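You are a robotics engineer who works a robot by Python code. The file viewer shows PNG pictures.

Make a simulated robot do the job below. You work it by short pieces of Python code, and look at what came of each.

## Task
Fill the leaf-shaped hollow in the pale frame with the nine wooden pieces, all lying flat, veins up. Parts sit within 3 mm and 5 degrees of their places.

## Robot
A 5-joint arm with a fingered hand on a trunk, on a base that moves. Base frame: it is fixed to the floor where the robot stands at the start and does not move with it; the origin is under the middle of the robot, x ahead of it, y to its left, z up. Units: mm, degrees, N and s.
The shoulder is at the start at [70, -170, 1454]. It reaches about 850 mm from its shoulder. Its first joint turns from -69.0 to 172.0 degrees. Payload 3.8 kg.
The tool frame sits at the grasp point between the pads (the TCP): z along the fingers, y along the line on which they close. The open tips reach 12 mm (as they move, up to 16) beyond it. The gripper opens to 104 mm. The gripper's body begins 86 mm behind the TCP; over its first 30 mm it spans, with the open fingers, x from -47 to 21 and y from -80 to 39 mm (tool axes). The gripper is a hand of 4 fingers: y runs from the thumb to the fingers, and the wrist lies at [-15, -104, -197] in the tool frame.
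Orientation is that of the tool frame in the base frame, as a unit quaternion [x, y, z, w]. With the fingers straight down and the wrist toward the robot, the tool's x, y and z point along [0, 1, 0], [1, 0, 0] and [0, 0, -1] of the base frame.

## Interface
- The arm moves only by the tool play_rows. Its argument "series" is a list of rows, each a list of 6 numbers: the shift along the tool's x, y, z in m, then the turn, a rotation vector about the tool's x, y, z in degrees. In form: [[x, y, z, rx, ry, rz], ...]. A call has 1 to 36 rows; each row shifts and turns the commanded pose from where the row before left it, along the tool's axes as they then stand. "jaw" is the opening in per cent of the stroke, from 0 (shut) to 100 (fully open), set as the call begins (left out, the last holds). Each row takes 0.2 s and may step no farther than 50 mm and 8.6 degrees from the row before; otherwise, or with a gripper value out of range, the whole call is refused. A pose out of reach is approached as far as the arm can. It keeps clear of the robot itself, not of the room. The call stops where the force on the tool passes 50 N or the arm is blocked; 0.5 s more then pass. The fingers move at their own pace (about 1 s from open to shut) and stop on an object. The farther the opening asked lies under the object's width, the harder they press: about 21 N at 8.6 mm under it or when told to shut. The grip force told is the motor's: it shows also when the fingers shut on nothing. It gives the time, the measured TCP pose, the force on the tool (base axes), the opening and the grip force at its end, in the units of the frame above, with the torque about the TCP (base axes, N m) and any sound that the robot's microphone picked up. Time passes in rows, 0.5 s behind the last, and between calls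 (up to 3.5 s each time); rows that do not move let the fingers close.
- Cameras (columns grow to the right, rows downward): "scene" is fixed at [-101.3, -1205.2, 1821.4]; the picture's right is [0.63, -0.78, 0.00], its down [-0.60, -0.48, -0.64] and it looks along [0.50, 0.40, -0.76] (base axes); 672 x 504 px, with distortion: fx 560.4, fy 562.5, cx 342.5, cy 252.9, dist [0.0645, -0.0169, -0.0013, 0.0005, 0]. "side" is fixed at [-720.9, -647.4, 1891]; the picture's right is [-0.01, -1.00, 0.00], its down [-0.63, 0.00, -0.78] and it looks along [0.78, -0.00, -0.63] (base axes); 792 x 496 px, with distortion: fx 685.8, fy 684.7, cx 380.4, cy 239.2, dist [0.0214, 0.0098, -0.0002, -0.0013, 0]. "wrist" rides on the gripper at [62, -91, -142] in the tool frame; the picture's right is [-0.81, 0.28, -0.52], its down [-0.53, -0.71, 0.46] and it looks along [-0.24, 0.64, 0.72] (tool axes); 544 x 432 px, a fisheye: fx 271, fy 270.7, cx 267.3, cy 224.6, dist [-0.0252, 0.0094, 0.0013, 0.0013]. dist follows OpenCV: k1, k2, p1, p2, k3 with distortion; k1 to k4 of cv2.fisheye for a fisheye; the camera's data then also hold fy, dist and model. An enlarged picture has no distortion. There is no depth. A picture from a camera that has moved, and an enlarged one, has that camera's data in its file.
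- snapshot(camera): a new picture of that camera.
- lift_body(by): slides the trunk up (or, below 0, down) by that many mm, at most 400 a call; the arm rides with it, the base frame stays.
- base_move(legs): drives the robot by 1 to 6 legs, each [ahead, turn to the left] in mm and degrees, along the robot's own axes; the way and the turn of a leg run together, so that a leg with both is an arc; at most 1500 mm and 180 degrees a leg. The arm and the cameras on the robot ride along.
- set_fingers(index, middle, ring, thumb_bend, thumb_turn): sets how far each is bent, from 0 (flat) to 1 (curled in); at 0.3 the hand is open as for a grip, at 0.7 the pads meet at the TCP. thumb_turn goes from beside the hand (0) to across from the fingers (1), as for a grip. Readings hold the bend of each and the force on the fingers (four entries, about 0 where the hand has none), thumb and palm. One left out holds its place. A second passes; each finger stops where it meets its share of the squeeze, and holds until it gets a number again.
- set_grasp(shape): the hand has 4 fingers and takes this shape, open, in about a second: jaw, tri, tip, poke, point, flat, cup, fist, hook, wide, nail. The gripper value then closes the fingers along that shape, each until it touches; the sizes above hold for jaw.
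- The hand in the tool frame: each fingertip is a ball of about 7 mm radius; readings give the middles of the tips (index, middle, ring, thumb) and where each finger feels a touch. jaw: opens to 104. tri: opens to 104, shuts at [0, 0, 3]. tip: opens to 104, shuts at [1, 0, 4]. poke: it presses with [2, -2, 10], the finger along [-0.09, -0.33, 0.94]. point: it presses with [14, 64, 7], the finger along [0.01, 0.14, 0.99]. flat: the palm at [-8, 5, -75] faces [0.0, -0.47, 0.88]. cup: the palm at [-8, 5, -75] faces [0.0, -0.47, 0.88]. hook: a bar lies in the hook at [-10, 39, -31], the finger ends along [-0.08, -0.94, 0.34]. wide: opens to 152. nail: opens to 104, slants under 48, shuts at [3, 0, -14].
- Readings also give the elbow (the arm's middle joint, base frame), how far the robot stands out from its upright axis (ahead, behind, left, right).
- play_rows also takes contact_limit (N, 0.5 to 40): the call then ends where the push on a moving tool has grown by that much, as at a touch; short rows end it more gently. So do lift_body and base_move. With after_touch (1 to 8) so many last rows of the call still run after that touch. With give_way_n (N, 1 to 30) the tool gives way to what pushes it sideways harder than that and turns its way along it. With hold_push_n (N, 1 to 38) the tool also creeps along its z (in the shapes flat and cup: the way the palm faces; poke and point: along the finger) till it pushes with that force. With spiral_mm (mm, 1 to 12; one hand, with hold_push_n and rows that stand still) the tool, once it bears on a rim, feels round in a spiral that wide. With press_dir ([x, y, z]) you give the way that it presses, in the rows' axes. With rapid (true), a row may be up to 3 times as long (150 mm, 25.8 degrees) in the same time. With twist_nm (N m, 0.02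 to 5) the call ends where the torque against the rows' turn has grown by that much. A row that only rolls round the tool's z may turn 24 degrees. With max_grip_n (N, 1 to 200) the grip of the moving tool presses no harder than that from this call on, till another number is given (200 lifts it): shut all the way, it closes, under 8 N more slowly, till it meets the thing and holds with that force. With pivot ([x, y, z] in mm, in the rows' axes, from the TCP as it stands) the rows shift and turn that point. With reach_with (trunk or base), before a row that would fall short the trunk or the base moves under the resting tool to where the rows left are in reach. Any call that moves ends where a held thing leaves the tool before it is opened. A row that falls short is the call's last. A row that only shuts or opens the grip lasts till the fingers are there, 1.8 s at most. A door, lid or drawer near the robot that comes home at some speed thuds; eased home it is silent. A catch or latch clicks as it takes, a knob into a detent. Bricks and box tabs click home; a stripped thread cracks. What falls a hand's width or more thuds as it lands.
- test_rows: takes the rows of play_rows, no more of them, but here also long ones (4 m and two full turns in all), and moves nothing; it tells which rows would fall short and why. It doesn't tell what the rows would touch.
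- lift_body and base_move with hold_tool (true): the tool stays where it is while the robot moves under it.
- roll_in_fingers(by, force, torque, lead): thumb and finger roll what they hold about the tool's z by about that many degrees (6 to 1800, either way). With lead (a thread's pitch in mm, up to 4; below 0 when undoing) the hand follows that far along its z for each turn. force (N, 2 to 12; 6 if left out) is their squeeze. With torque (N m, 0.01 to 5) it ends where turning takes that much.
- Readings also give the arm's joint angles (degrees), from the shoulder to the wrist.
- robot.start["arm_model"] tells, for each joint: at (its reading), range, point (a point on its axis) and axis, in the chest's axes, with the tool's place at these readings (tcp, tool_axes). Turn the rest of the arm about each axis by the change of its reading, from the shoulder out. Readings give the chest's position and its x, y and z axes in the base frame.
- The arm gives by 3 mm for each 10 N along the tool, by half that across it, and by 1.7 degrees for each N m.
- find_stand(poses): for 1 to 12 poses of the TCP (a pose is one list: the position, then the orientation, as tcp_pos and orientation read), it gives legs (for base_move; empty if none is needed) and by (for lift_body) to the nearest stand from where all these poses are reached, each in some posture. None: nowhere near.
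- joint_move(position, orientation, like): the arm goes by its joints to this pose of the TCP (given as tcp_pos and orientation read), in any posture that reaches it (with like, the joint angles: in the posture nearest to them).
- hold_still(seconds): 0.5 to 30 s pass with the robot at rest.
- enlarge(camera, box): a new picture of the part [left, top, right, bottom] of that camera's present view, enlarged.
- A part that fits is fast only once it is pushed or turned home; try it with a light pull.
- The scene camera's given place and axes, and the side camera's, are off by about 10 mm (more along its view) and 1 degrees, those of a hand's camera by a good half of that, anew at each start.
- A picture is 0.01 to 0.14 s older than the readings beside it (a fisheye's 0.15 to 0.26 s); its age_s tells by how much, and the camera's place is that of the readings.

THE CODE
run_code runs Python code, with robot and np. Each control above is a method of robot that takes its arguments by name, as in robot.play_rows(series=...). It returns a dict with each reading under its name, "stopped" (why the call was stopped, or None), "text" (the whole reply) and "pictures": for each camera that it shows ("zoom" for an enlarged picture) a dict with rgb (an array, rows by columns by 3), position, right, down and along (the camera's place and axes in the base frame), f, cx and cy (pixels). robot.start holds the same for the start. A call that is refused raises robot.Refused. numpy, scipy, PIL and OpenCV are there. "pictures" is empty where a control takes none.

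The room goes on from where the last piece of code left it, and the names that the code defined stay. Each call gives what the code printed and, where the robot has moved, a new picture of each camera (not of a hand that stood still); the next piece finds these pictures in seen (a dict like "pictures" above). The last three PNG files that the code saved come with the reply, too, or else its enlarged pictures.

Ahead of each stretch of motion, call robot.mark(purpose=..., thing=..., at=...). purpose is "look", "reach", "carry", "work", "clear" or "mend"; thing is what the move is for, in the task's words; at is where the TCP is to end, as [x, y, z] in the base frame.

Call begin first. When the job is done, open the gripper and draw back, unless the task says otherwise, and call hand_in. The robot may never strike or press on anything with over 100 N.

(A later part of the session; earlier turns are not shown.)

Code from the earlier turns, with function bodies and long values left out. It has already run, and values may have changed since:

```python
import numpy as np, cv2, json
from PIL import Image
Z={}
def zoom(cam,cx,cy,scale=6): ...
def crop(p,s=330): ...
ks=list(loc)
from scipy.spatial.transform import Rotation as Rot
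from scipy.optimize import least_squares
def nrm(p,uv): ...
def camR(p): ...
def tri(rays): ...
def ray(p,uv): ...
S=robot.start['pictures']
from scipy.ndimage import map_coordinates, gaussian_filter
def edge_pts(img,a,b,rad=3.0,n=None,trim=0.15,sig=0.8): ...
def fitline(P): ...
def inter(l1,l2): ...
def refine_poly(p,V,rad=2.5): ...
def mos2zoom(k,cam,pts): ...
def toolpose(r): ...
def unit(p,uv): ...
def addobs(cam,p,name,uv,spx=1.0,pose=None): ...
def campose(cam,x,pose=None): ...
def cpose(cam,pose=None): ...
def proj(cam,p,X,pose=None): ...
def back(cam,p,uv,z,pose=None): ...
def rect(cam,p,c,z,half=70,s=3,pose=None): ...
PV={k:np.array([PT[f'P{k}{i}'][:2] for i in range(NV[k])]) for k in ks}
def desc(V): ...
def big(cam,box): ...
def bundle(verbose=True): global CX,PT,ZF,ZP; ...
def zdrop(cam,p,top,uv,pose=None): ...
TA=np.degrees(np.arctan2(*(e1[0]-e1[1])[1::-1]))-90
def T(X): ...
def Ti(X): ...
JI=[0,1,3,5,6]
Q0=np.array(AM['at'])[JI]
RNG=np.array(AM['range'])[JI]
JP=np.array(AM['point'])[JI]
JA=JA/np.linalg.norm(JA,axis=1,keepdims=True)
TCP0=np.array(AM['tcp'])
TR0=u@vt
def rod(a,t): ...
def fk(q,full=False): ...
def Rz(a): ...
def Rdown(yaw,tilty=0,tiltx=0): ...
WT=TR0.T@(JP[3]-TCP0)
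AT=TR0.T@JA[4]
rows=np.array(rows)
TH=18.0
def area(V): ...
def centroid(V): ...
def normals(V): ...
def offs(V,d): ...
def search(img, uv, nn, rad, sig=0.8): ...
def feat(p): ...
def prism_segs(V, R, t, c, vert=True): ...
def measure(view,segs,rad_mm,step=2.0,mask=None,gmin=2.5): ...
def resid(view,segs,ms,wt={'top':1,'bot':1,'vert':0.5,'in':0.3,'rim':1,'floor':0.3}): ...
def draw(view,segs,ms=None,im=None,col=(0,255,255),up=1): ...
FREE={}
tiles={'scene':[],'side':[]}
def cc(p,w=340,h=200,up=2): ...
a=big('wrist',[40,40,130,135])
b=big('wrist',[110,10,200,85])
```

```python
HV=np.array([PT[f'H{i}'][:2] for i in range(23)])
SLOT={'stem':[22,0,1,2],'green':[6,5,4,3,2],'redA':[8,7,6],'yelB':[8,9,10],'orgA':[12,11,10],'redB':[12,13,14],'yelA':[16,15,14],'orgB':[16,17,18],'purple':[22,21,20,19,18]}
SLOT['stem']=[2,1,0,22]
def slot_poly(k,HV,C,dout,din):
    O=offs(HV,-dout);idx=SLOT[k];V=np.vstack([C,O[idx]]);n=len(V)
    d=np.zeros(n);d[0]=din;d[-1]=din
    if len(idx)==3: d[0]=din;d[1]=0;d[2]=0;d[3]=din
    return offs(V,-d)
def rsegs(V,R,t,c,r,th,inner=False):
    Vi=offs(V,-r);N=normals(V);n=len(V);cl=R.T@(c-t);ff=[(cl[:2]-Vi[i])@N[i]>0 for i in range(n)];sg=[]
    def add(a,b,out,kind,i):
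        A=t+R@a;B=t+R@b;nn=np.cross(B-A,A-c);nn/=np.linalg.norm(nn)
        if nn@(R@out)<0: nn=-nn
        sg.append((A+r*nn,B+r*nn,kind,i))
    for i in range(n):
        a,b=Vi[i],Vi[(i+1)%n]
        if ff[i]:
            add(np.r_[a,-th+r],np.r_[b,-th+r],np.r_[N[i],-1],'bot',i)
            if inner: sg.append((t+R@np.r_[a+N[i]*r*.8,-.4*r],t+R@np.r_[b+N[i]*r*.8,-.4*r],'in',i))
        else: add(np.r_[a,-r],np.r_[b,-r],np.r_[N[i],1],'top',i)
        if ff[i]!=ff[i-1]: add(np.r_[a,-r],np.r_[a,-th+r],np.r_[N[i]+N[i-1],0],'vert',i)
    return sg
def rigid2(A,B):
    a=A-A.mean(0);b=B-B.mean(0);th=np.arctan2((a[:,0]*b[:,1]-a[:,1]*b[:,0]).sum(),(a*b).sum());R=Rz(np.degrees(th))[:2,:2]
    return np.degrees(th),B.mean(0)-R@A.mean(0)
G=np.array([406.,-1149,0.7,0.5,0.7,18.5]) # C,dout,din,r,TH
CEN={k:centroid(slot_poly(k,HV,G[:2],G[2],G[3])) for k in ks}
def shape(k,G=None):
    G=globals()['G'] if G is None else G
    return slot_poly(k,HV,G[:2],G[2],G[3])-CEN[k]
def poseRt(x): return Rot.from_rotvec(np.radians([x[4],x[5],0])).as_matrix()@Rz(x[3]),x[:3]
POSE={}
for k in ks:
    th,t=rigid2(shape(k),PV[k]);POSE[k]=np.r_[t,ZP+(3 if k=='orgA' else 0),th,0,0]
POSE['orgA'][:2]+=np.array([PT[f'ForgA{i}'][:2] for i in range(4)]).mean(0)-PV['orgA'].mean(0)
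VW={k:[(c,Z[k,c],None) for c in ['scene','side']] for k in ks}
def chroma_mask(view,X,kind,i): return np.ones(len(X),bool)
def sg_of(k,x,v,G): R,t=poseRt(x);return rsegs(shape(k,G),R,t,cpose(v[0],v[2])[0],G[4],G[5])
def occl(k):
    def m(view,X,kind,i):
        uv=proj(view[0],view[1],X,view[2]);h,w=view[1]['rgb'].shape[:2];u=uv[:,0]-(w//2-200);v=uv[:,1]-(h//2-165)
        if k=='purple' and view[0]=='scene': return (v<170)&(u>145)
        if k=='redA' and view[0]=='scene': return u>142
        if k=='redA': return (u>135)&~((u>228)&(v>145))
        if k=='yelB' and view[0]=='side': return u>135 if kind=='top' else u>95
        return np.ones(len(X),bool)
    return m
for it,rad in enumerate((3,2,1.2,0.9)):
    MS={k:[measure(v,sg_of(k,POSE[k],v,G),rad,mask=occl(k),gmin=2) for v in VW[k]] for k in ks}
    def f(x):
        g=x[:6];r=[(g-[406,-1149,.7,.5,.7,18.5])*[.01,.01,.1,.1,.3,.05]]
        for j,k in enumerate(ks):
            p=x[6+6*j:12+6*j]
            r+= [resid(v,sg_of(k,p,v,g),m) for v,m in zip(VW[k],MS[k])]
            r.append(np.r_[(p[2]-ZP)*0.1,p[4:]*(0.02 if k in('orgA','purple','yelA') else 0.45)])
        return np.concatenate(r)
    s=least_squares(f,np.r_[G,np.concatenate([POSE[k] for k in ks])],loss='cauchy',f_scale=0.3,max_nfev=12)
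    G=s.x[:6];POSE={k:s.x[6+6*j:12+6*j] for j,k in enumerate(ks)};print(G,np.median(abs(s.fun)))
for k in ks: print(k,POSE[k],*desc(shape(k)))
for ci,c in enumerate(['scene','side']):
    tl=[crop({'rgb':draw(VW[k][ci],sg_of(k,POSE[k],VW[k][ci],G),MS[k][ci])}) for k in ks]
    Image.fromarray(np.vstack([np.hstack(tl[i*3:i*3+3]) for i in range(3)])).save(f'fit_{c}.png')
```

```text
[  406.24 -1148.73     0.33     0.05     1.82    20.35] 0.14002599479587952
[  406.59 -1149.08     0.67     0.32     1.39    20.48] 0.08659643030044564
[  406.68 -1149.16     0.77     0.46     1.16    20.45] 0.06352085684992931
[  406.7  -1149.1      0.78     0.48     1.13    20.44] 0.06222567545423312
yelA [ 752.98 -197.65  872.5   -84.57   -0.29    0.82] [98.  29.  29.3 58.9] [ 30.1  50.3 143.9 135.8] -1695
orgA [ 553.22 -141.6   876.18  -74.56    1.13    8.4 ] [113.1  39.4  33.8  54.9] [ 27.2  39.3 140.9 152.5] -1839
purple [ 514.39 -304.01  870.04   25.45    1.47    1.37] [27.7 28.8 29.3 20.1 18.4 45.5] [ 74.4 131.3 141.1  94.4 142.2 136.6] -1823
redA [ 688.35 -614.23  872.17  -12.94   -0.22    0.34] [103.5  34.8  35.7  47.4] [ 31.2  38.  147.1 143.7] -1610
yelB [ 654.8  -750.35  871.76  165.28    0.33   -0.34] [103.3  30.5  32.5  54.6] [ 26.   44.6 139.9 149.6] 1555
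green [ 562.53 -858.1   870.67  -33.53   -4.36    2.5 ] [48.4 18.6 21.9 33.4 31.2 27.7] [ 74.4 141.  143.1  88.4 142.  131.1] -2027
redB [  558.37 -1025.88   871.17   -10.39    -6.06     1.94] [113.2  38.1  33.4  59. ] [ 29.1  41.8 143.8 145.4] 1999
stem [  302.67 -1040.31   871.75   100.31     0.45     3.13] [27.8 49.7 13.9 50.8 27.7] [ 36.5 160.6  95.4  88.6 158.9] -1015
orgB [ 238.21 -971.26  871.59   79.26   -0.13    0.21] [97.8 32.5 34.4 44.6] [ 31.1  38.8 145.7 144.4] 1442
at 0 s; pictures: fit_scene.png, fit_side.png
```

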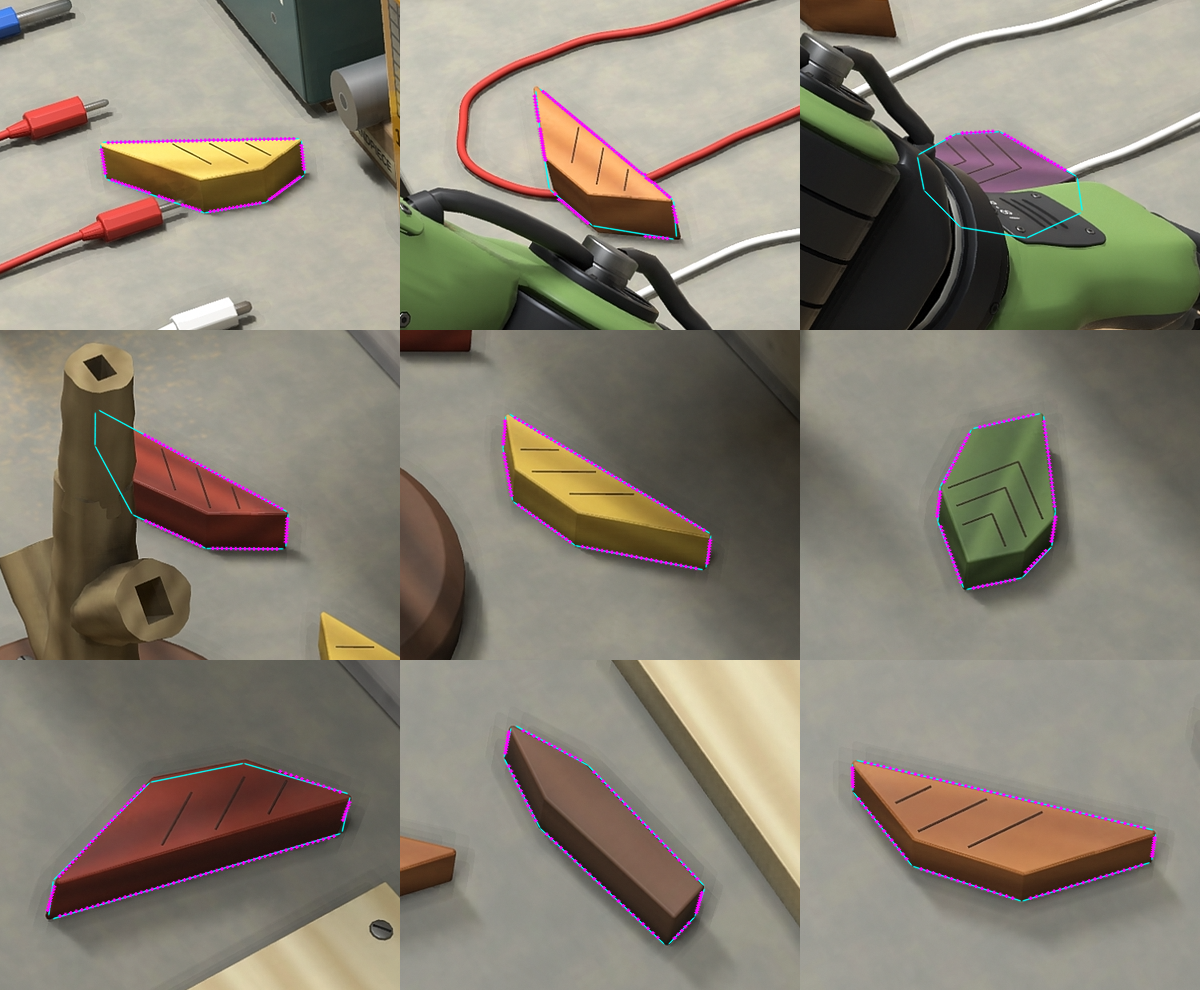

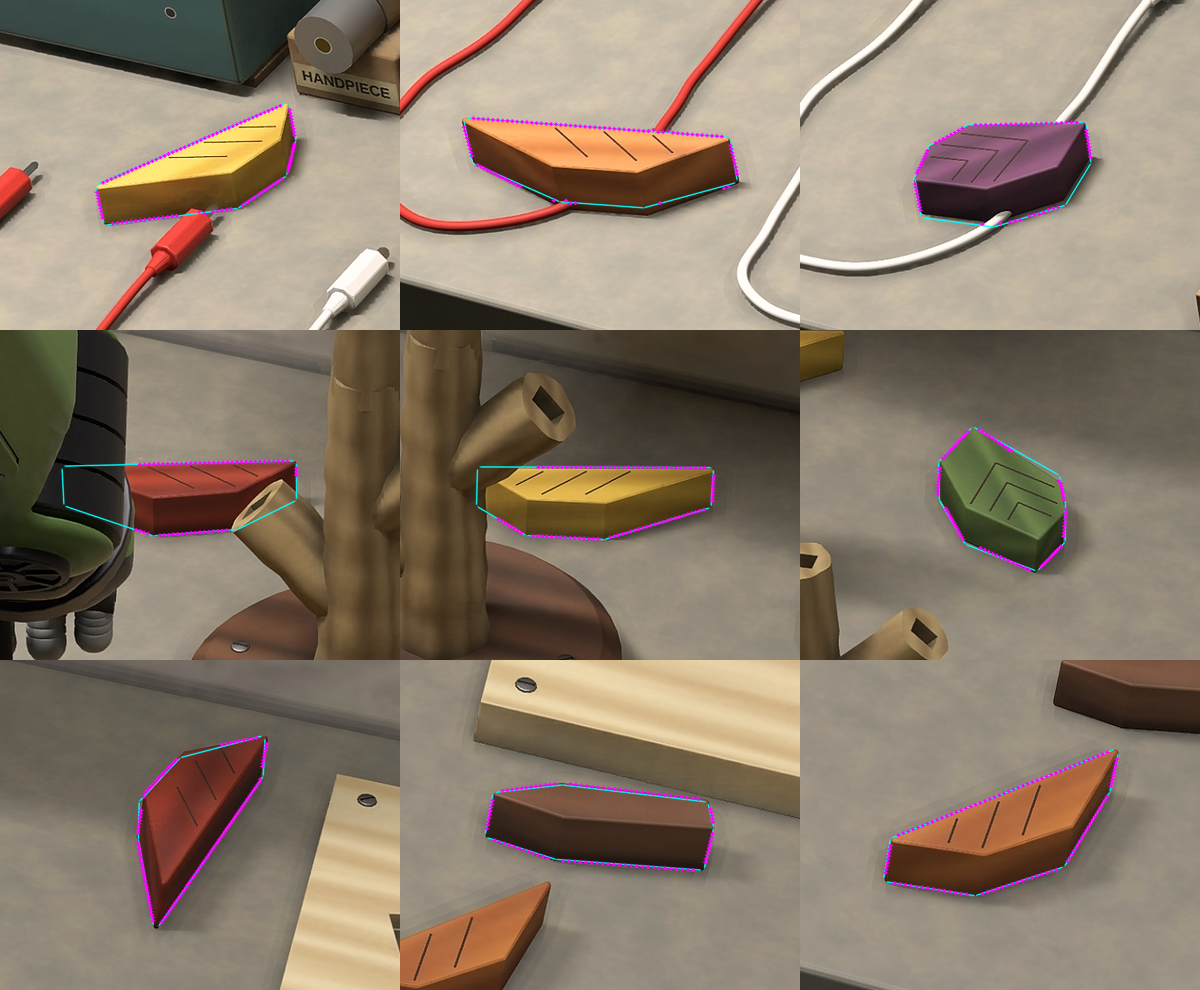

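```python
TILT=('orgA','purple')
for k in ks:
    th,t=rigid2(offs(shape(k),-0.6),PV[k])
    if k!='orgA': POSE[k]=np.r_[t,871.8,th,0,0]
G[5]=20.2
for it,rad in enumerate((2,1.5,1.0,0.8)):
    MS={k:[measure(v,sg_of(k,POSE[k],v,G),rad,mask=occl(k),gmin=1.5) for v in VW[k]] for k in ks}
    def unp(x):
        P={k:np.r_[x[6+4*j:10+4*j],0,0] for j,k in enumerate(ks)};P['orgA'][4:]=x[-4:-2];P['purple'][4:]=x[-2:];return x[:6],P
    def f(x):
        g,P=unp(x);r=[(g-[406,-1149,.7,.5,.7,20])*[.01,.01,.1,.1,.3,.05]]
        for k in ks:
            r+= [resid(v,sg_of(k,P[k],v,g),m) for v,m in zip(VW[k],MS[k])];r.append([(P[k][2]-871.8)*0.1])
        return np.concatenate(r+[x[-4:]*0.02])
    s=least_squares(f,np.r_[G,np.concatenate([POSE[k][:4] for k in ks]),POSE['orgA'][4:],POSE['purple'][4:]],loss='soft_l1' if it<2 else 'cauchy',f_scale=0.3,max_nfev=12)
    G,POSE=unp(s.x);print(G,np.median(abs(s.fun)))
for k in ks:
    print(k,POSE[k])
    print('   ',[[(m[0],m[1],round(float(np.median(resid(v,sg_of(k,POSE[k],v,G),[m]))),1)) for m in ms if abs(np.median(resid(v,sg_of(k,POSE[k],v,G),[m])))>0.25] for v,ms in zip(VW[k],MS[k])])
for ci,c in enumerate(['scene','side']):
    tl=[crop({'rgb':draw(VW[k][ci],sg_of(k,POSE[k],VW[k][ci],G),MS[k][ci])}) for k in ks]
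    Image.fromarray(np.vstack([np.hstack(tl[i*3:i*3+3]) for i in range(3)])).save(f'fit_{c}.png')
im=np.full((700,700,3),255,np.uint8);tp=lambda V:np.int32(np.c_[-(T(V)[:,1]+925)*3+350,-(T(V)[:,0]-810)*3+350]*16)
cv2.polylines(im,[tp(HV)],True,(0,0,0),1,cv2.LINE_AA,4)
for k in ks:
    cv2.polylines(im,[tp(shape(k)+CEN[k])],True,(200,0,0),1,cv2.LINE_AA,4);q=tp(CEN[k][None])[0]//16;cv2.putText(im,k,(int(q[0])-20,int(q[1])),0,.5,(0,0,200),1)
Image.fromarray(im).save('layout.png')
```

```text
[  406.4  -1148.85     0.48     0.41     1.37    20.39] 0.08915820367853437
[  406.15 -1149.06     0.38     0.34     1.54    20.47] 0.11970423981501695
[  406.56 -1148.95     0.41     0.42     1.37    20.35] 0.070053411104786
[  406.64 -1148.91     0.42     0.41     1.35    20.28] 0.060568683213080315
yelA [ 752.71 -197.38  872.34  -84.84    0.      0.  ]
    [[('bot', 2, -0.3), ('bot', 3, -0.4)], []]
orgA [ 553.19 -141.59  876.24  -74.59    1.04    8.49]
    [[('vert', 0, -0.3), ('bot', 1, 0.4), ('bot', 2, 0.3)], [('bot', 1, 0.5), ('bot', 2, -0.4), ('bot', 3, 0.3)]]
purple [ 515.13 -304.26  871.49   22.85   -1.3     7.61]
    [[('top', 4, 0.3)], [('vert', 0, -0.5), ('top', 3, -0.3)]]
redA [ 688.37 -614.12  872.15  -12.75    0.      0.  ]
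    [[], []]
yelB [ 654.94 -750.57  871.68  165.      0.      0.  ]
    [[], []]
green [ 562.4  -858.67  868.89  -33.35    0.      0.  ]
    [[], []]
redB [  557.61 -1026.8    873.56    -9.77     0.       0.  ]
    [[], [('bot', 0, 0.7), ('top', 2, 0.4), ('vert', 3, 0.3)]]
stem [  301.72 -1039.86   872.91   100.2      0.       0.  ]
    [[('bot', 2, 0.3)], [('bot', 3, 0.8)]]
orgB [ 238.48 -971.43  871.45   79.35    0.      0.  ]
    [[], []]
at 0 s; pictures: fit_scene.png, fit_side.png, layout.png
```

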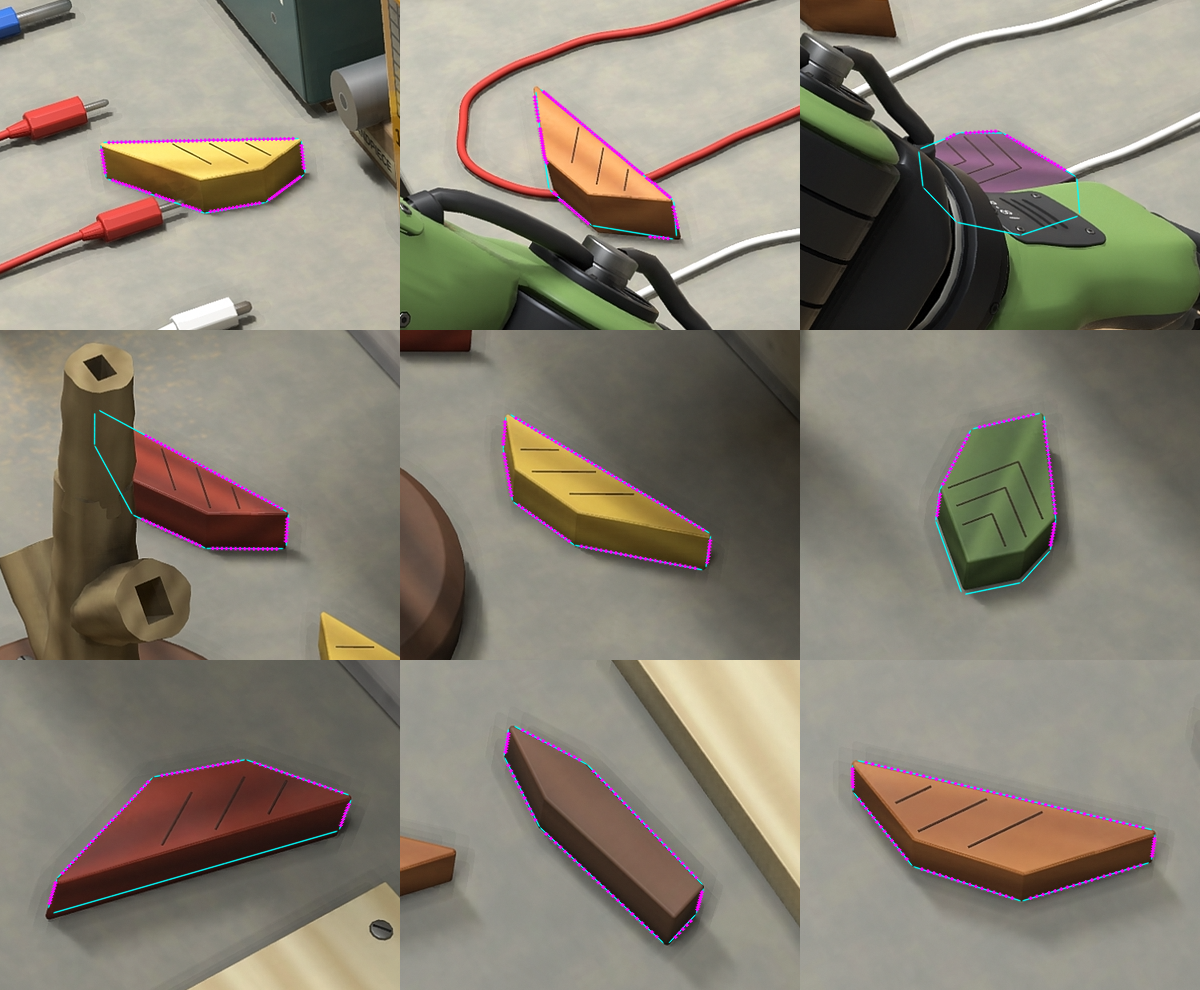

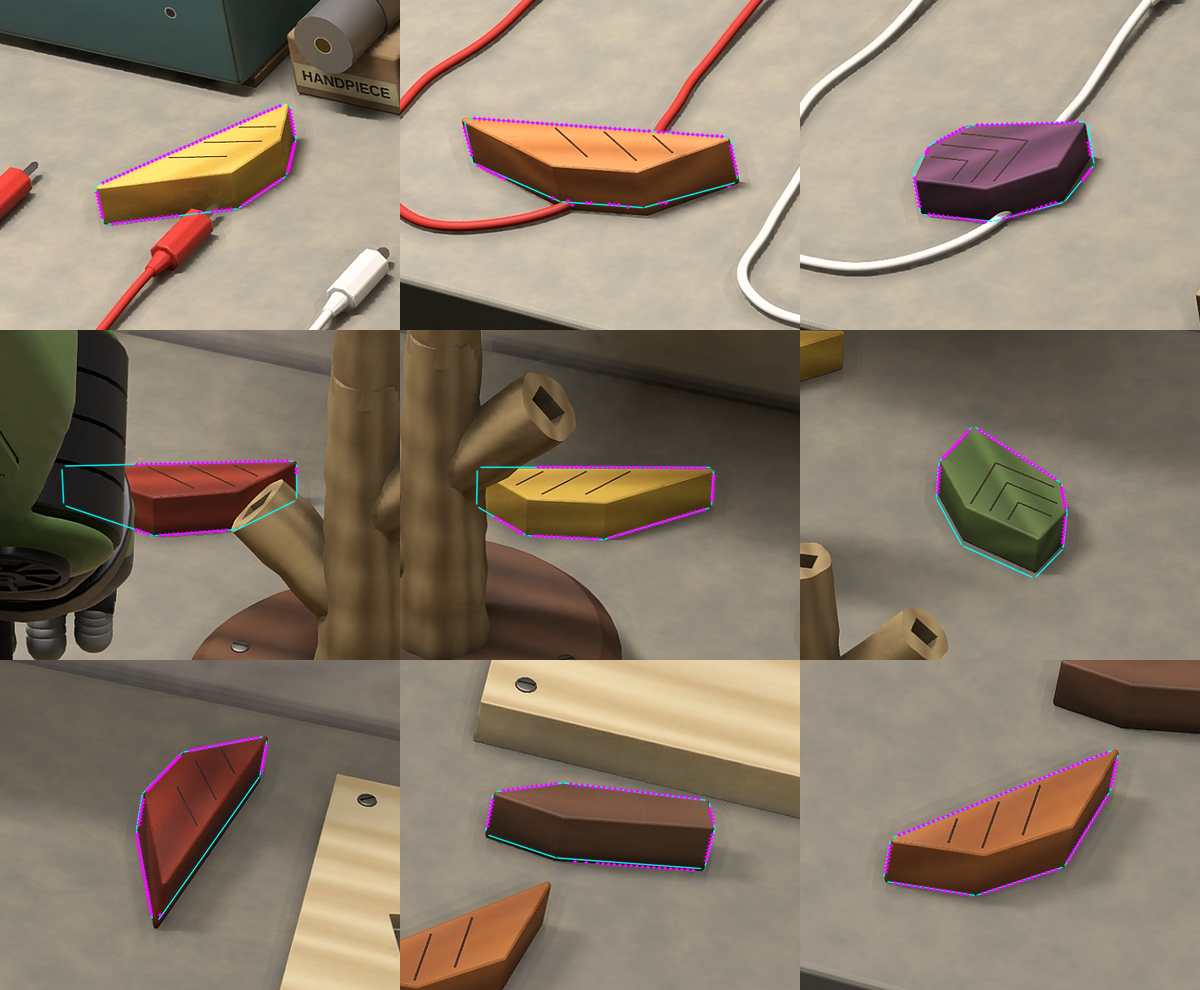

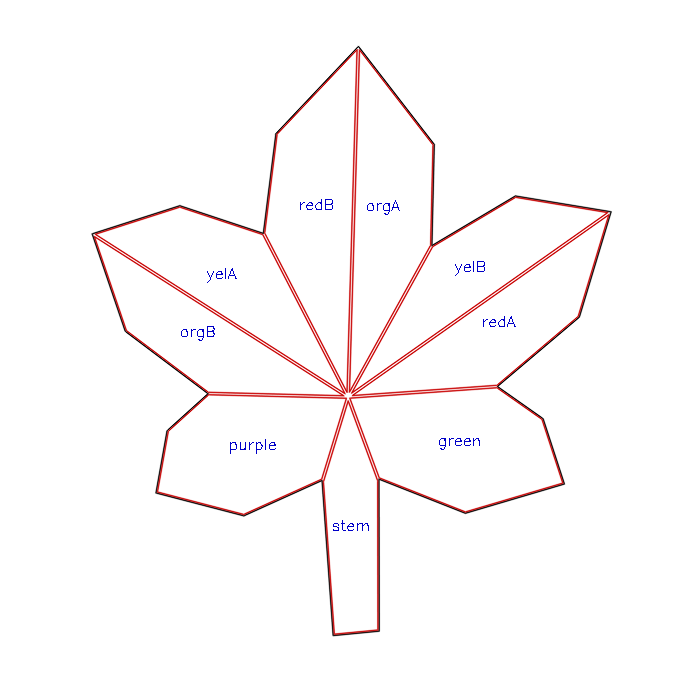

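```python
THK={k:20. for k in ks};THK.update(green=17,redB=22,stem=21.5,orgA=23,purple=18)
ZT=851.6
def sg_of(k,x,v,G=None,th=None,inner=False):
    G=globals()['G'] if G is None else G
    R,t=poseRt(x);return rsegs(shape(k,G),R,t,cpose(v[0],v[2])[0],G[4],THK[k] if th is None else th,inner)
for k in ks: POSE[k][2]=ZT+THK[k];POSE[k][4:]=0
POSE['orgA'][:2]+=[1,0]
for it,rad in enumerate((2.5,1.5,1.0,0.8)):
    MS={k:[measure(v,sg_of(k,POSE[k],v),rad,mask=occl(k),gmin=1.5) for v in VW[k]] for k in ks}
    def unp(x):
        P={k:np.r_[x[6+5*j:10+5*j],0,0] for j,k in enumerate(ks)};return x[:6],P,{k:x[10+5*j] for j,k in enumerate(ks)}
    def f(x):
        g,P,H=unp(x);r=[(g-[406,-1149,.7,.5,.7,20])*[.01,.01,.1,.1,.3,.05]]
        for k in ks:
            r+= [resid(v,sg_of(k,P[k],v,g,H[k]),m) for v,m in zip(VW[k],MS[k])];r.append([(P[k][2]-H[k]-ZT)*0.1])
        return np.concatenate(r)
    s=least_squares(f,np.r_[G,np.concatenate([np.r_[POSE[k][:4],THK[k]] for k in ks])],loss='soft_l1' if it<2 else 'cauchy',f_scale=0.3,max_nfev=12)
    G,POSE,THK=unp(s.x);print(G,np.median(abs(s.fun)))
for k in ks:
    print(k,POSE[k],round(THK[k],2),round(POSE[k][2]-THK[k],2))
    print('   ',[[(m[0],m[1],round(float(np.median(resid(v,sg_of(k,POSE[k],v,G),[m]))),1)) for m in ms if abs(np.median(resid(v,sg_of(k,POSE[k],v,G),[m])))>0.2] for v,ms in zip(VW[k],MS[k])])
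for ci,c in enumerate(['scene','side']):
    tl=[crop({'rgb':draw(VW[k][ci],sg_of(k,POSE[k],VW[k][ci],G),MS[k][ci])}) for k in ks]
    Image.fromarray(np.vstack([np.hstack(tl[i*3:i*3+3]) for i in range(3)])).save(f'fit_{c}.png')
```

```text
[  406.44 -1148.95     0.66     0.38     1.33    20.  ] 0.05188131787793549
[  406.44 -1148.95     0.66     0.38     1.33    20.  ] 0.050753065988836665
[  406.47 -1148.94     0.66     0.39     1.32    20.  ] 0.04870169298709604
[  406.47 -1148.94     0.66     0.39     1.32    20.  ] 0.04900369986655654
yelA [ 752.96 -197.64  872.13  -84.77    0.      0.  ] 19.92 852.21
    [[], []]
orgA [ 552.83 -140.85  875.11  -74.56    0.      0.  ] 22.61 852.5
    [[], [('bot', 1, 0.3)]]
purple [ 514.51 -303.52  869.61   24.29    0.      0.  ] 17.75 851.86
    [[('top', 3, 0.6), ('top', 4, 0.4)], []]
redA [ 688.34 -614.29  872.23  -12.82    0.      0.  ] 20.5 851.73
    [[], []]
yelB [ 654.82 -750.29  871.68  164.92    0.      0.  ] 20.29 851.39
    [[], []]
green [ 562.22 -858.74  869.05  -33.22    0.      0.  ] 17.64 851.41
    [[('bot', 1, -0.2)], []]
redB [  556.7  -1027.06   874.89    -9.62     0.       0.  ] 23.34 851.54
    [[], []]
stem [  301.97 -1040.04   872.9    100.41     0.       0.  ] 21.87 851.03
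    [[], []]
orgB [ 238.3  -971.25  871.63   79.42    0.      0.  ] 20.62 851.01
    [[], []]
at 0 s; pictures: fit_scene.png, fit_side.png
```

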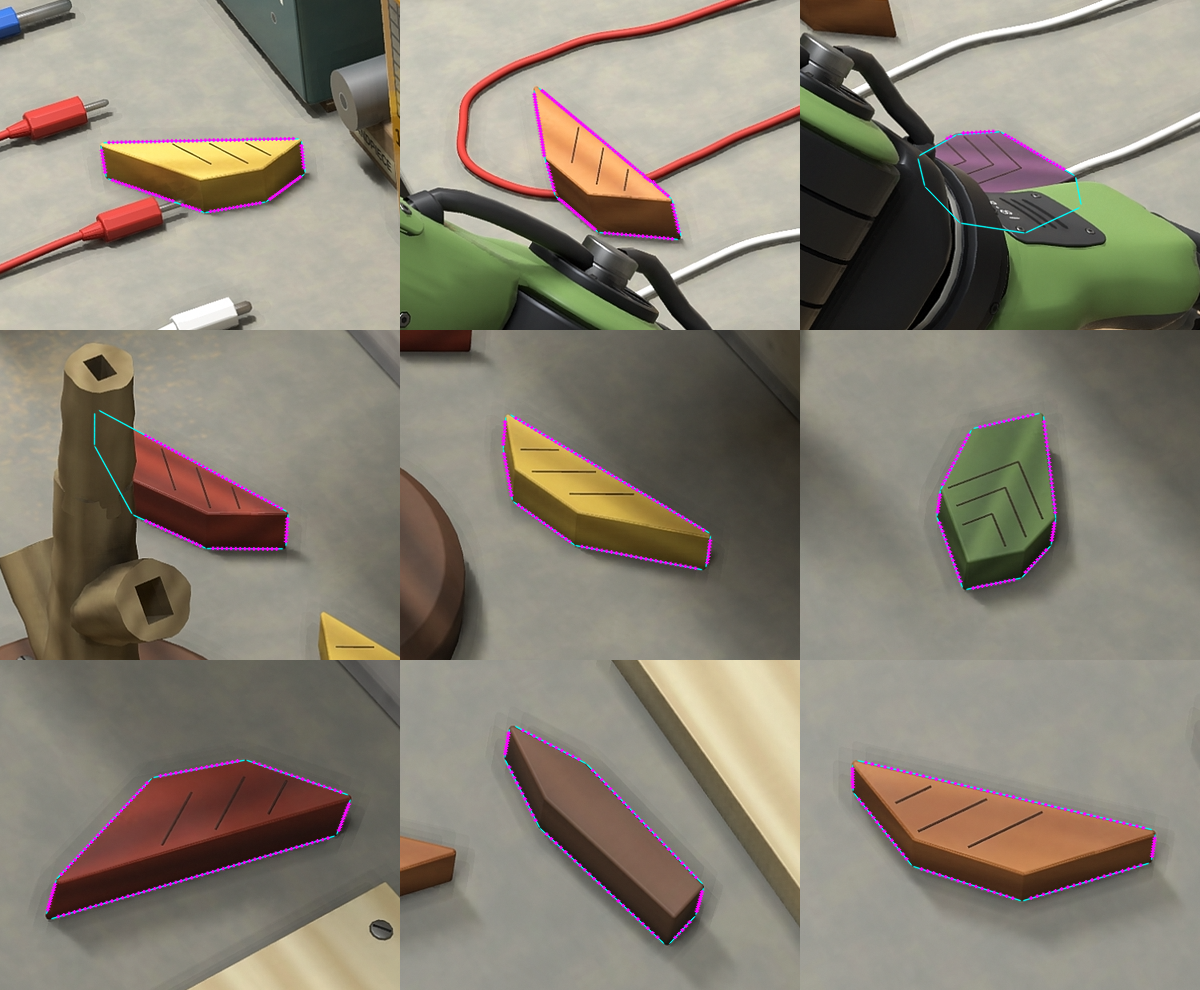

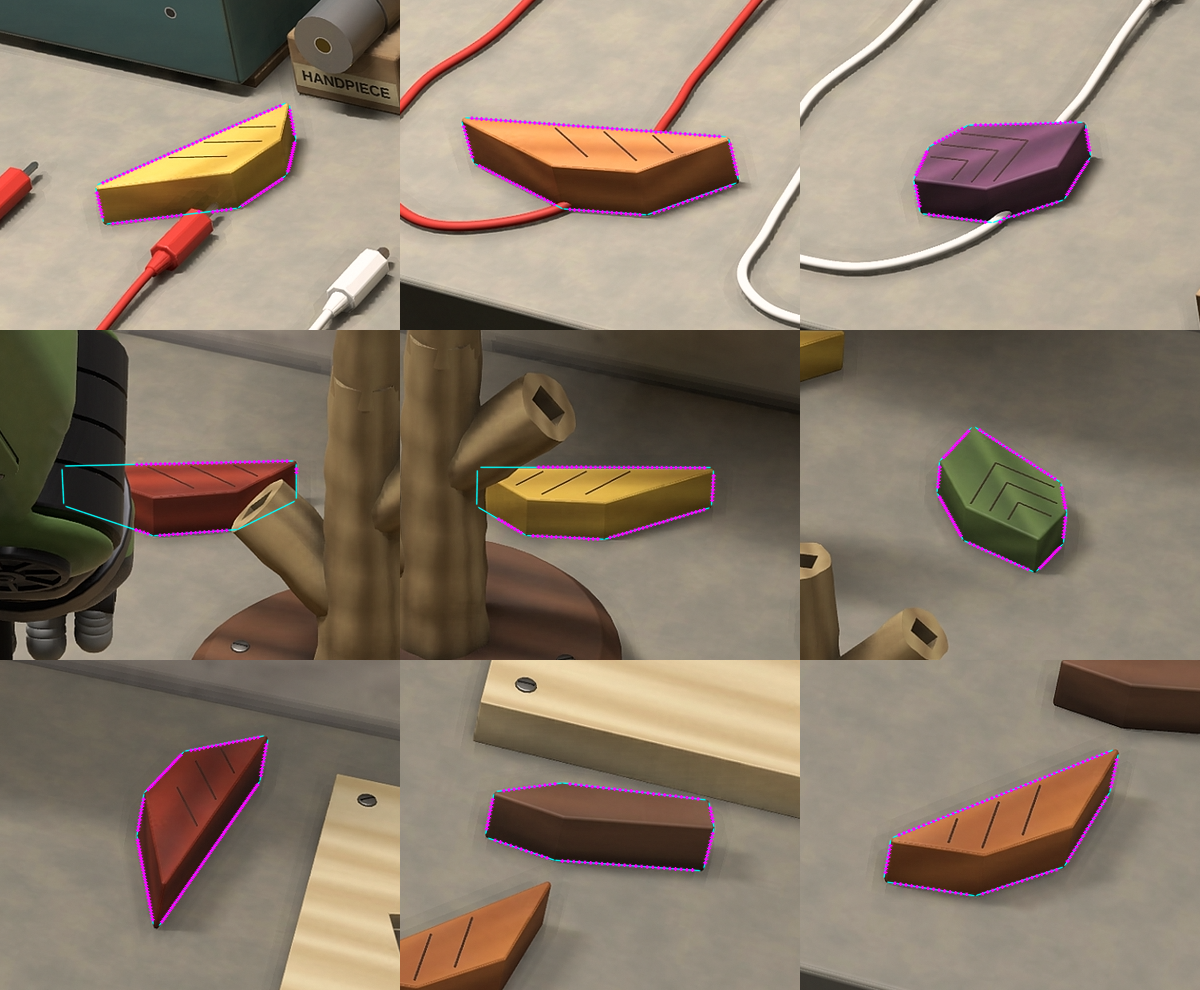

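```python
ZFL=ZF-8
def rodv(a,t):
    K=np.array([[0,-a[2],a[1]],[a[2],0,-a[0]],[-a[1],a[0],0]]);return np.eye(3)+np.sin(t)[:,None,None]*K+(1-np.cos(t))[:,None,None]*(K@K)
def fkv(Q):
    n=len(Q);R=np.tile(np.eye(3),(n,1,1));t=np.zeros((n,3));pts=[];ax=[]
    for i in range(5):
        pts.append(R@JP[i]+t);ax.append(R@JA[i]);Ri=rodv(JA[i],np.radians(Q[:,i]-Q0[i]));t=t+np.einsum('nij,nj->ni',R,JP[i]-Ri@JP[i]);R=R@Ri
    return R@TCP0+t,R@TR0,np.stack(pts,1),np.stack(ax,1)
g1,g2,g4=np.meshgrid(np.arange(-64,100,2.),np.arange(-20,130,2.),np.arange(14,140,3.),indexing='ij')
QG=np.c_[g1.ravel(),g2.ravel(),g4.ravel(),np.zeros(g1.size),np.zeros(g1.size)]
_,_,ptsG,axG=fkv(QG);m=(ptsG[:,3,2]<-90)&(ptsG[:,3,2]>-480);QG,ptsG,axG=QG[m],ptsG[m],axG[m];print(len(QG))
# obstacles in table frame
BOX={'table':([493,-1147,800],[990,395,852]),'wall':([988,-3000,0],[1200,3000,3000]),'rack':([530,-666,850],[650,-212,882]),'leaves':([545,-650,880],[580,-225,985]),
'shelf':([822,-643,1145],[990,-244,1166]),'sign':([816,-521,1125],[826,-363,1166]),'brk1':([880,-612,1075],[990,-580,1146]),'brk2':([880,-306,1075],[990,-276,1146]),'sample':([830,-640,1165],[985,-245,1550]),
'hood':([836,-145,850],[945,26,1042]),'visor':([804,-145,1022],[845,29,1042]),'handp':([832,12,850],[945,70,905]),'ctrl':([835,72,850],[985,400,955]),'bench':([-900,-2000,760],[990,-1147,856]),'frame':([690,-1047,850],[936,-802,870.4])}
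CAP={'trunk':([755,-447,850],[755,-447,1070],17),'tr':([755,-450,945],[755,-484,998],15),'tl':([755,-445,915],[755,-408,962],15),'tb':([755,-447,800],[755,-447,815],80),
'b1':([627,-573,880],[627,-573,980],14),'b2':([627,-575,920],[628,-617,960],13),'b3':([627,-290,880],[627,-255,965],14),'b4':([627,-290,880],[627,-310,960],14)}
def sdist(X,skip=(),names=False):
    D={}
    for n,(lo,hi) in BOX.items():
        if n in skip: continue
        d=np.maximum(np.array(lo)-X,X-np.array(hi));D[n]=np.linalg.norm(np.maximum(d,0),axis=-1)+np.minimum(d.max(-1),0)
    for n,(a,b,r) in CAP.items():
        a=np.array(a,float);ab=np.array(b)-a;s=np.clip((X-a)@ab/(ab@ab),0,1);D[n]=np.linalg.norm(X-a-s[...,None]*ab,axis=-1)-r
    if names: return D
    return np.min(list(D.values()),0)
HS_=np.array([[62,-91,-142,24],[35,-85,-138,14],[-15,-104,-197,50],[-15,-71,-153,44],[-15,-50,-125,42],[-12,-25,-100,38],[-12,0,-85,30],[-30,10,-75,20],[5,15,-75,20],[0,-45,-75,24],[0,-42,-45,14],[-11,38,-45,20],[-28,45,-35,12],[6,38,-40,12]],float)
def body_spheres(p,R,pts):
    # p (n,3),R (n,3,3),pts (n,5,3) all in table frame
    c=[p[:,None]+np.einsum('nij,kj->nki',R,HS_[:,:3])];r=[HS_[:,3]]
    s=np.linspace(0,1,6)[None,:,None]
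    c+=[pts[:,1,None]*(1-s)+pts[:,2,None]*s,pts[:,2,None]*(1-s)+pts[:,3,None]*s];r+=[np.array([75,65,60,60,60,65.]),np.array([65,55,52,48,46,50.])]
    return np.concatenate(c,1),np.concatenate(r)
def cands(P,R,xmax=215,ymin=-810):
    # P,R target in table frame
    a=R@AT;e=axG[:,3];exy=np.hypot(e[:,0],e[:,1]);c=-a[2]*e[:,2]/(np.hypot(a[0],a[1])*exy+1e-9);out=[]
    for sgn in(1,-1):
        m=abs(c)<=1;psi=np.arctan2(e[m,1],e[m,0])+sgn*np.arccos(c[m]);h=np.arctan2(a[1],a[0])-psi
        Rh=rodv([0,0,1],h);Rr=np.einsum('nji,jk->nik',Rh,R);ar=Rr@AT;Q=QG[m].copy();a0=axG[m,4]
        Q[:,3]=np.degrees(np.arctan2((np.cross(a0,ar)*e[m]).sum(1),(a0*ar).sum(1)))
        pr=ptsG[m,3]-Rr@WT;B=P-np.einsum('nij,nj->ni',Rh,pr)
        ok=(abs(Q[:,3])<108)&(B[:,0]<xmax)&(B[:,1]>ymin)&(B[:,2]<1450)
        Q,Rr,Rh,B,h,ar=Q[ok],Rr[ok],Rh[ok],B[ok],h[ok],ar[ok]
        if not len(Q): continue
        _,R1,_,_=fkv(Q);Q[:,4]=np.degrees(np.arctan2((np.cross(R1[:,:,0],Rr[:,:,0])*ar).sum(1),(R1[:,:,0]*Rr[:,:,0]).sum(1)))
        p,R1,pts,ax=fkv(Q)
        J=np.zeros((len(Q),6,6));J[:,:3,:5]=np.cross(ax,p[:,None]-pts).transpose(0,2,1)*np.pi/180;J[:,3:,:5]=ax.transpose(0,2,1);J[:,2,5]=1
        Ji=np.linalg.inv(J+1e-9*np.eye(6));sens=np.hypot(Ji[:,5,0],Ji[:,5,1]);sang=np.linalg.norm(Ji[:,5,3:],axis=1)
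        W=lambda X:np.einsum('nij,nkj->nki',Rh,X)+B[:,None]
        C,rr=body_spheres(W(p[:,None])[:,0],Rh@R1,W(pts));clr=(sdist(C,skip=('table','frame'))-rr).min(1)
        marg=np.minimum(Q-RNG[:,0],RNG[:,1]-Q).min(1)
        out.append(np.c_[B[:,:2],(np.degrees(h)+180)%360-180,B[:,2],Q,marg,sens,sang,clr])
    return np.vstack(out) if out else np.zeros((0,13))
def grip_frame(k,flip,s=None):
    # returns grip centre (slot-local) and yaw of tool y (slot frame = base axes); flip 0: thumb outside, fingers on midrib
    V=shape(k);N=normals(V)
    if len(V)==4:
        y=N[0];t=(V[2]-V[3])/np.linalg.norm(V[2]-V[3]);o=V[3]+t*(14 if s is None else s);w=(V[0]-o)@y;c=o+y*w/2
    elif k=='stem':
        y=N[3]-N[1];y/=np.linalg.norm(y);c=(V[1]+V[4])/2*0.62+(V[2]+V[3])/2*0.38;w=16.5
    else:
        i,j=(1,4);y=N[i]-N[j];y/=np.linalg.norm(y);c=np.zeros(2);w=47
    if flip: y=-y
    return c,np.degrees(np.arctan2(y[1],y[0])),w
def targets(k,flip,tilty=0,tiltx=0):
    c,yaw,w=grip_frame(k,flip);x=POSE[k]
    pk=np.r_[x[:2]+Rz(x[3])[:2,:2]@c,x[2]+3];pl=np.r_[CEN[k]+c,ZFL+THK[k]+10]
    return (T(pk),Rdown(yaw+x[3]-TA,tilty,tiltx),(yaw+x[3]-TA+180)%360-180),(T(pl),Rdown(yaw-TA,tilty,tiltx),(yaw-TA+180)%360-180)
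CD={}
for k in ks:
    for fl in(0,1):
        tg=targets(k,fl);txt=f'{k} {fl}'
        for j,(P,R,yw) in enumerate(tg):
            c=cands(P,R);CD[k,fl,j]=c;ok=(c[:,9]>5)&(c[:,12]>8);good=ok&(c[:,10]<2.5)
            txt+=f' | yaw {yw:.0f} n {len(c)} ok {ok.sum()} good {good.sum()}'+(f' clr {c[:,12].max():.0f}' if len(c) else '')
            if good.any(): txt+=f' y[{c[good,1].min():.0f},{c[good,1].max():.0f}] h[{c[good,2].min():.0f},{c[good,2].max():.0f}]'
        print(txt)
a=big('side',[600,250,792,496])
print(T(back('side',S['side'],[(710,495)],ZT)),T(back('scene',S['scene'],[(45,166)],0)))
```

```text
99565
yelA 0 | yaw 63 n 5629 ok 0 good 0 clr -5 | yaw 147 n 0 ok 0 good 0
yelA 1 | yaw -117 n 1372 ok 0 good 0 clr 8 | yaw -33 n 5577 ok 5410 good 1618 clr 99 y[-810,-388] h[-14,107]
orgA 0 | yaw 14 n 39523 ok 34557 good 13213 clr 205 y[-665,731] h[-142,169] | yaw 88 n 419 ok 419 good 297 clr 67 y[-810,-626] h[31,81]
orgA 1 | yaw -166 n 1160 ok 754 good 546 clr 112 y[-460,693] h[-6,103] | yaw -92 n 417 ok 417 good 150 clr 41 y[-810,-466] h[25,55]
purple 0 | yaw -123 n 2160 ok 1984 good 1241 clr 73 y[-355,605] h[-2,60] | yaw -147 n 386 ok 386 good 217 clr 77 y[-809,-452] h[20,36]
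purple 1 | yaw 57 n 28246 ok 23348 good 12487 clr 29 y[-807,505] h[-7,178] | yaw 33 n 1447 ok 1447 good 1319 clr 146 y[-810,-387] h[11,87]
redA 0 | yaw 22 n 13572 ok 0 good 0 clr 3 | yaw 35 n 538 ok 538 good 476 clr 106 y[-809,-520] h[13,75]
redA 1 | yaw -158 n 0 ok 0 good 0 | yaw -145 n 157 ok 157 good 47 clr 37 y[-810,-623] h[26,34]
yelB 0 | yaw 20 n 11670 ok 0 good 0 clr -18 | yaw -145 n 75 ok 75 good 14 clr 12 y[-810,-657] h[31,34]
yelB 1 | yaw -160 n 0 ok 0 good 0 | yaw 35 n 479 ok 479 good 414 clr 81 y[-810,-523] h[17,80]
green 0 | yaw -62 n 2602 ok 0 good 0 clr 1 | yaw -28 n 8229 ok 7526 good 2014 clr 144 y[-810,-365] h[-19,127]
green 1 | yaw 118 n 1543 ok 611 good 498 clr 20 y[-810,-513] h[40,111] | yaw 152 n 0 ok 0 good 0
redB 0 | yaw -101 n 552 ok 0 good 0 clr -12 | yaw -92 n 450 ok 450 good 164 clr 37 y[-810,-439] h[25,57]
redB 1 | yaw 79 n 521 ok 521 good 413 clr 41 y[-809,-478] h[39,95] | yaw 88 n 492 ok 492 good 345 clr 64 y[-810,-609] h[33,86]
stem 0 | yaw -167 n 490 ok 349 good 276 clr 157 y[-659,-327] h[2,15] | yaw 92 n 2058 ok 1083 good 961 clr 172 y[-810,-520] h[14,94]
stem 1 | yaw 13 n 12009 ok 9429 good 5048 clr 151 y[-810,-223] h[-15,97] | yaw -88 n 1029 ok 1029 good 372 clr 158 y[-809,-276] h[7,55]
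orgB 0 | yaw 47 n 5450 ok 5450 good 5230 clr 114 y[-810,-191] h[-12,92] | yaw -33 n 6814 ok 6481 good 1955 clr 127 y[-810,-361] h[-17,123]
orgB 1 | yaw -133 n 1561 ok 1561 good 903 clr 75 y[-809,-158] h[-4,48] | yaw 147 n 0 ok 0 good 0
[[  330.88 -1150.71   851.6 ]] [[ 105.86 1338.41    0.  ]]
at 0 s; pictures: 038_zoom.png
```

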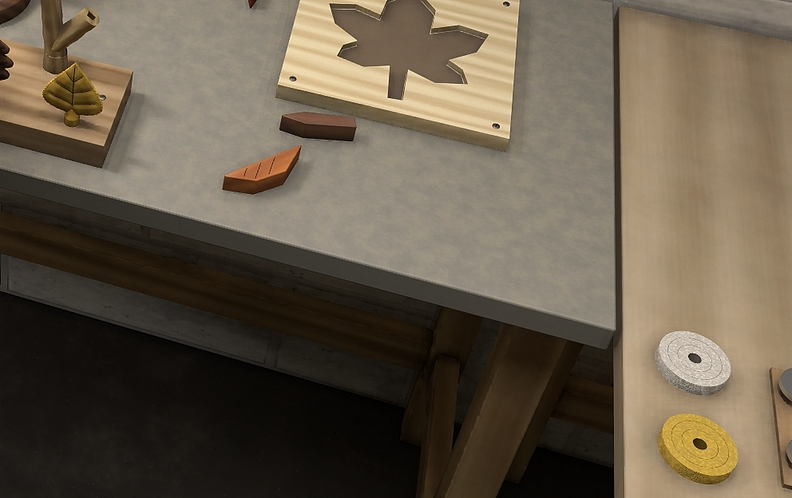

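```python
def state_spheres(r):
    q=np.array(r['joint angles'])[JI];p,R,pts,ax=fkv(q[None]);A=np.array(r['chest axes']).T;c=np.array(r['chest position'])
    return body_spheres(p@A.T+c,A@R,pts@A.T+c)
def draw_spheres(cam,p,C,rr,im=None):
    im=p['rgb'].copy() if im is None else im;uv=proj(cam,p,C);d=(C-cpose(cam)[0])@cpose(cam)[1][:,2]
    for q,r_,dd in zip(uv,rr,d): cv2.circle(im,(int(q[0]),int(q[1])),int(r_*p['f']/dd),(255,0,255),1,cv2.LINE_AA)
    return im
C,rr=state_spheres(robot.start)
a=big('scene',[0,30,320,270]);b=big('side',[0,50,396,298])
Image.fromarray(np.hstack([draw_spheres('scene',a,C[0],rr)[:498],draw_spheres('side',b,C[0],rr)])).save('sph.png')
def hand_clear(P,R,top=3):
    X=P+HS_[:,:3]@R.T;D=sdist(X,skip=('table','frame'),names=True);o=[(round(float((d-HS_[:,3]).min())),n,int((d-HS_[:,3]).argmin())) for n,d in D.items()]
    return sorted(o)[:top]
for k,fl in [('yelA',0),('yelA',1),('redA',0),('yelB',0),('green',0),('green',1),('purple',1),('redB',1)]:
    print(k,fl)
    for ty,tx in [(0,0),(15,0),(30,0),(-15,0),(-30,0),(0,15),(0,-15)]:
        P,R,_=targets(k,fl,ty,tx)[0];print('   ',ty,tx,hand_clear(P,R))
```

```text
yelA 0
    0 0 [(-5, 'ctrl', 12), (-4, 'visor', 4), (21, 'hood', 4)]
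    15 0 [(-37, 'visor', 3), (-13, 'ctrl', 7), (-7, 'hood', 4)]
    30 0 [(-54, 'visor', 2), (-48, 'hood', 2), (-17, 'ctrl', 12)]
    -15 0 [(4, 'ctrl', 12), (24, 'visor', 4), (34, 'handp', 12)]
    -30 0 [(14, 'ctrl', 12), (43, 'handp', 12), (57, 'visor', 4)]
    0 15 [(-15, 'visor', 3), (-8, 'ctrl', 12), (14, 'hood', 3)]
    0 -15 [(0, 'ctrl', 12), (17, 'visor', 3), (22, 'handp', 12)]
yelA 1
    0 0 [(8, 'ctrl', 9), (45, 'handp', 10), (48, 'hood', 8)]
    15 0 [(25, 'ctrl', 9), (55, 'handp', 10), (67, 'hood', 13)]
    30 0 [(39, 'ctrl', 10), (64, 'handp', 10), (77, 'hood', 13)]
    -15 0 [(-9, 'ctrl', 9), (29, 'hood', 8), (34, 'handp', 8)]
    -30 0 [(-25, 'ctrl', 9), (12, 'hood', 8), (18, 'handp', 8)]
    0 15 [(18, 'ctrl', 9), (37, 'visor', 4), (43, 'handp', 10)]
    0 -15 [(-2, 'ctrl', 4), (45, 'handp', 8), (54, 'hood', 8)]
redA 0
    0 0 [(3, 'trunk', 2), (19, 'sign', 2), (33, 'tl', 3)]
    15 0 [(-25, 'trunk', 2), (18, 'sign', 2), (26, 'tl', 3)]
    30 0 [(-9, 'trunk', 2), (4, 'tr', 2), (31, 'tl', 3)]
    -15 0 [(40, 'sign', 2), (47, 'tl', 4), (48, 'trunk', 2)]
    -30 0 [(64, 'tl', 4), (66, 'b3', 0), (69, 'wall', 12)]
    0 15 [(-17, 'sign', 2), (3, 'shelf', 2), (23, 'sample', 2)]
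    0 -15 [(-11, 'trunk', 2), (-7, 'tl', 3), (32, 'tr', 3)]
yelB 0
    0 0 [(-18, 'trunk', 0), (10, 'tr', 3), (12, 'sign', 2)]
    15 0 [(-6, 'trunk', 0), (6, 'tr', 0), (23, 'sign', 2)]
    30 0 [(18, 'tr', 0), (22, 'brk1', 2), (31, 'trunk', 0)]
    -15 0 [(-50, 'trunk', 2), (-4, 'tl', 0), (2, 'tr', 3)]
    -30 0 [(-33, 'trunk', 2), (-7, 'tl', 1), (11, 'tr', 3)]
    0 15 [(-15, 'sign', 2), (3, 'shelf', 2), (20, 'trunk', 0)]
    0 -15 [(-24, 'trunk', 0), (-23, 'tr', 3), (7, 'tl', 0)]
green 0
    0 0 [(1, 'trunk', 2), (13, 'tr', 3), (21, 'sign', 2)]
    15 0 [(20, 'tr', 3), (27, 'trunk', 2), (62, 'sign', 2)]
    30 0 [(15, 'tr', 0), (19, 'b1', 2), (40, 'trunk', 0)]
    -15 0 [(8, 'trunk', 2), (9, 'sign', 2), (23, 'tr', 3)]
    -30 0 [(32, 'sign', 2), (40, 'trunk', 2), (45, 'shelf', 2)]
    0 15 [(7, 'sign', 2), (11, 'shelf', 2), (32, 'sample', 2)]
    0 -15 [(-42, 'trunk', 2), (-29, 'tr', 3), (32, 'tl', 2)]
green 1
    0 0 [(20, 'brk1', 2), (35, 'shelf', 2), (41, 'wall', 2)]
    15 0 [(-4, 'wall', 2), (-1, 'brk1', 2), (38, 'shelf', 2)]
    30 0 [(-44, 'wall', 2), (-4, 'brk1', 2), (59, 'tb', 12)]
    -15 0 [(42, 'brk1', 3), (51, 'shelf', 2), (68, 'tb', 11)]
    -30 0 [(67, 'tb', 11), (77, 'brk1', 3), (79, 'shelf', 2)]
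    0 15 [(-27, 'brk1', 2), (6, 'shelf', 2), (26, 'sample', 2)]
    0 -15 [(18, 'wall', 2), (60, 'brk1', 3), (80, 'tb', 12)]
purple 1
    0 0 [(29, 'leaves', 3), (68, 'b3', 3), (73, 'rack', 10)]
    15 0 [(9, 'leaves', 3), (33, 'b3', 3), (67, 'rack', 10)]
    30 0 [(2, 'b3', 3), (8, 'leaves', 3), (36, 'b4', 2)]
    -15 0 [(48, 'leaves', 3), (78, 'rack', 10), (96, 'b3', 4)]
    -30 0 [(72, 'leaves', 3), (82, 'rack', 10), (123, 'b3', 4)]
    0 15 [(66, 'leaves', 3), (87, 'rack', 10), (90, 'b3', 4)]
    0 -15 [(-11, 'leaves', 3), (50, 'b3', 3), (57, 'rack', 9)]
redB 1
    0 0 [(41, 'wall', 7), (153, 'brk1', 6), (173, 'shelf', 3)]
    15 0 [(-2, 'wall', 2), (160, 'brk1', 8), (184, 'shelf', 3)]
    30 0 [(-47, 'wall', 2), (167, 'brk1', 8), (200, 'shelf', 4)]
    -15 0 [(53, 'wall', 12), (150, 'brk1', 6), (167, 'shelf', 3)]
    -30 0 [(65, 'wall', 12), (151, 'brk1', 6), (168, 'shelf', 3)]
    0 15 [(37, 'wall', 7), (121, 'shelf', 2), (130, 'sample', 2)]
    0 -15 [(44, 'wall', 7), (168, 'brk1', 11), (200, 'shelf', 6)]
at 0 s; pictures: sph.png
```

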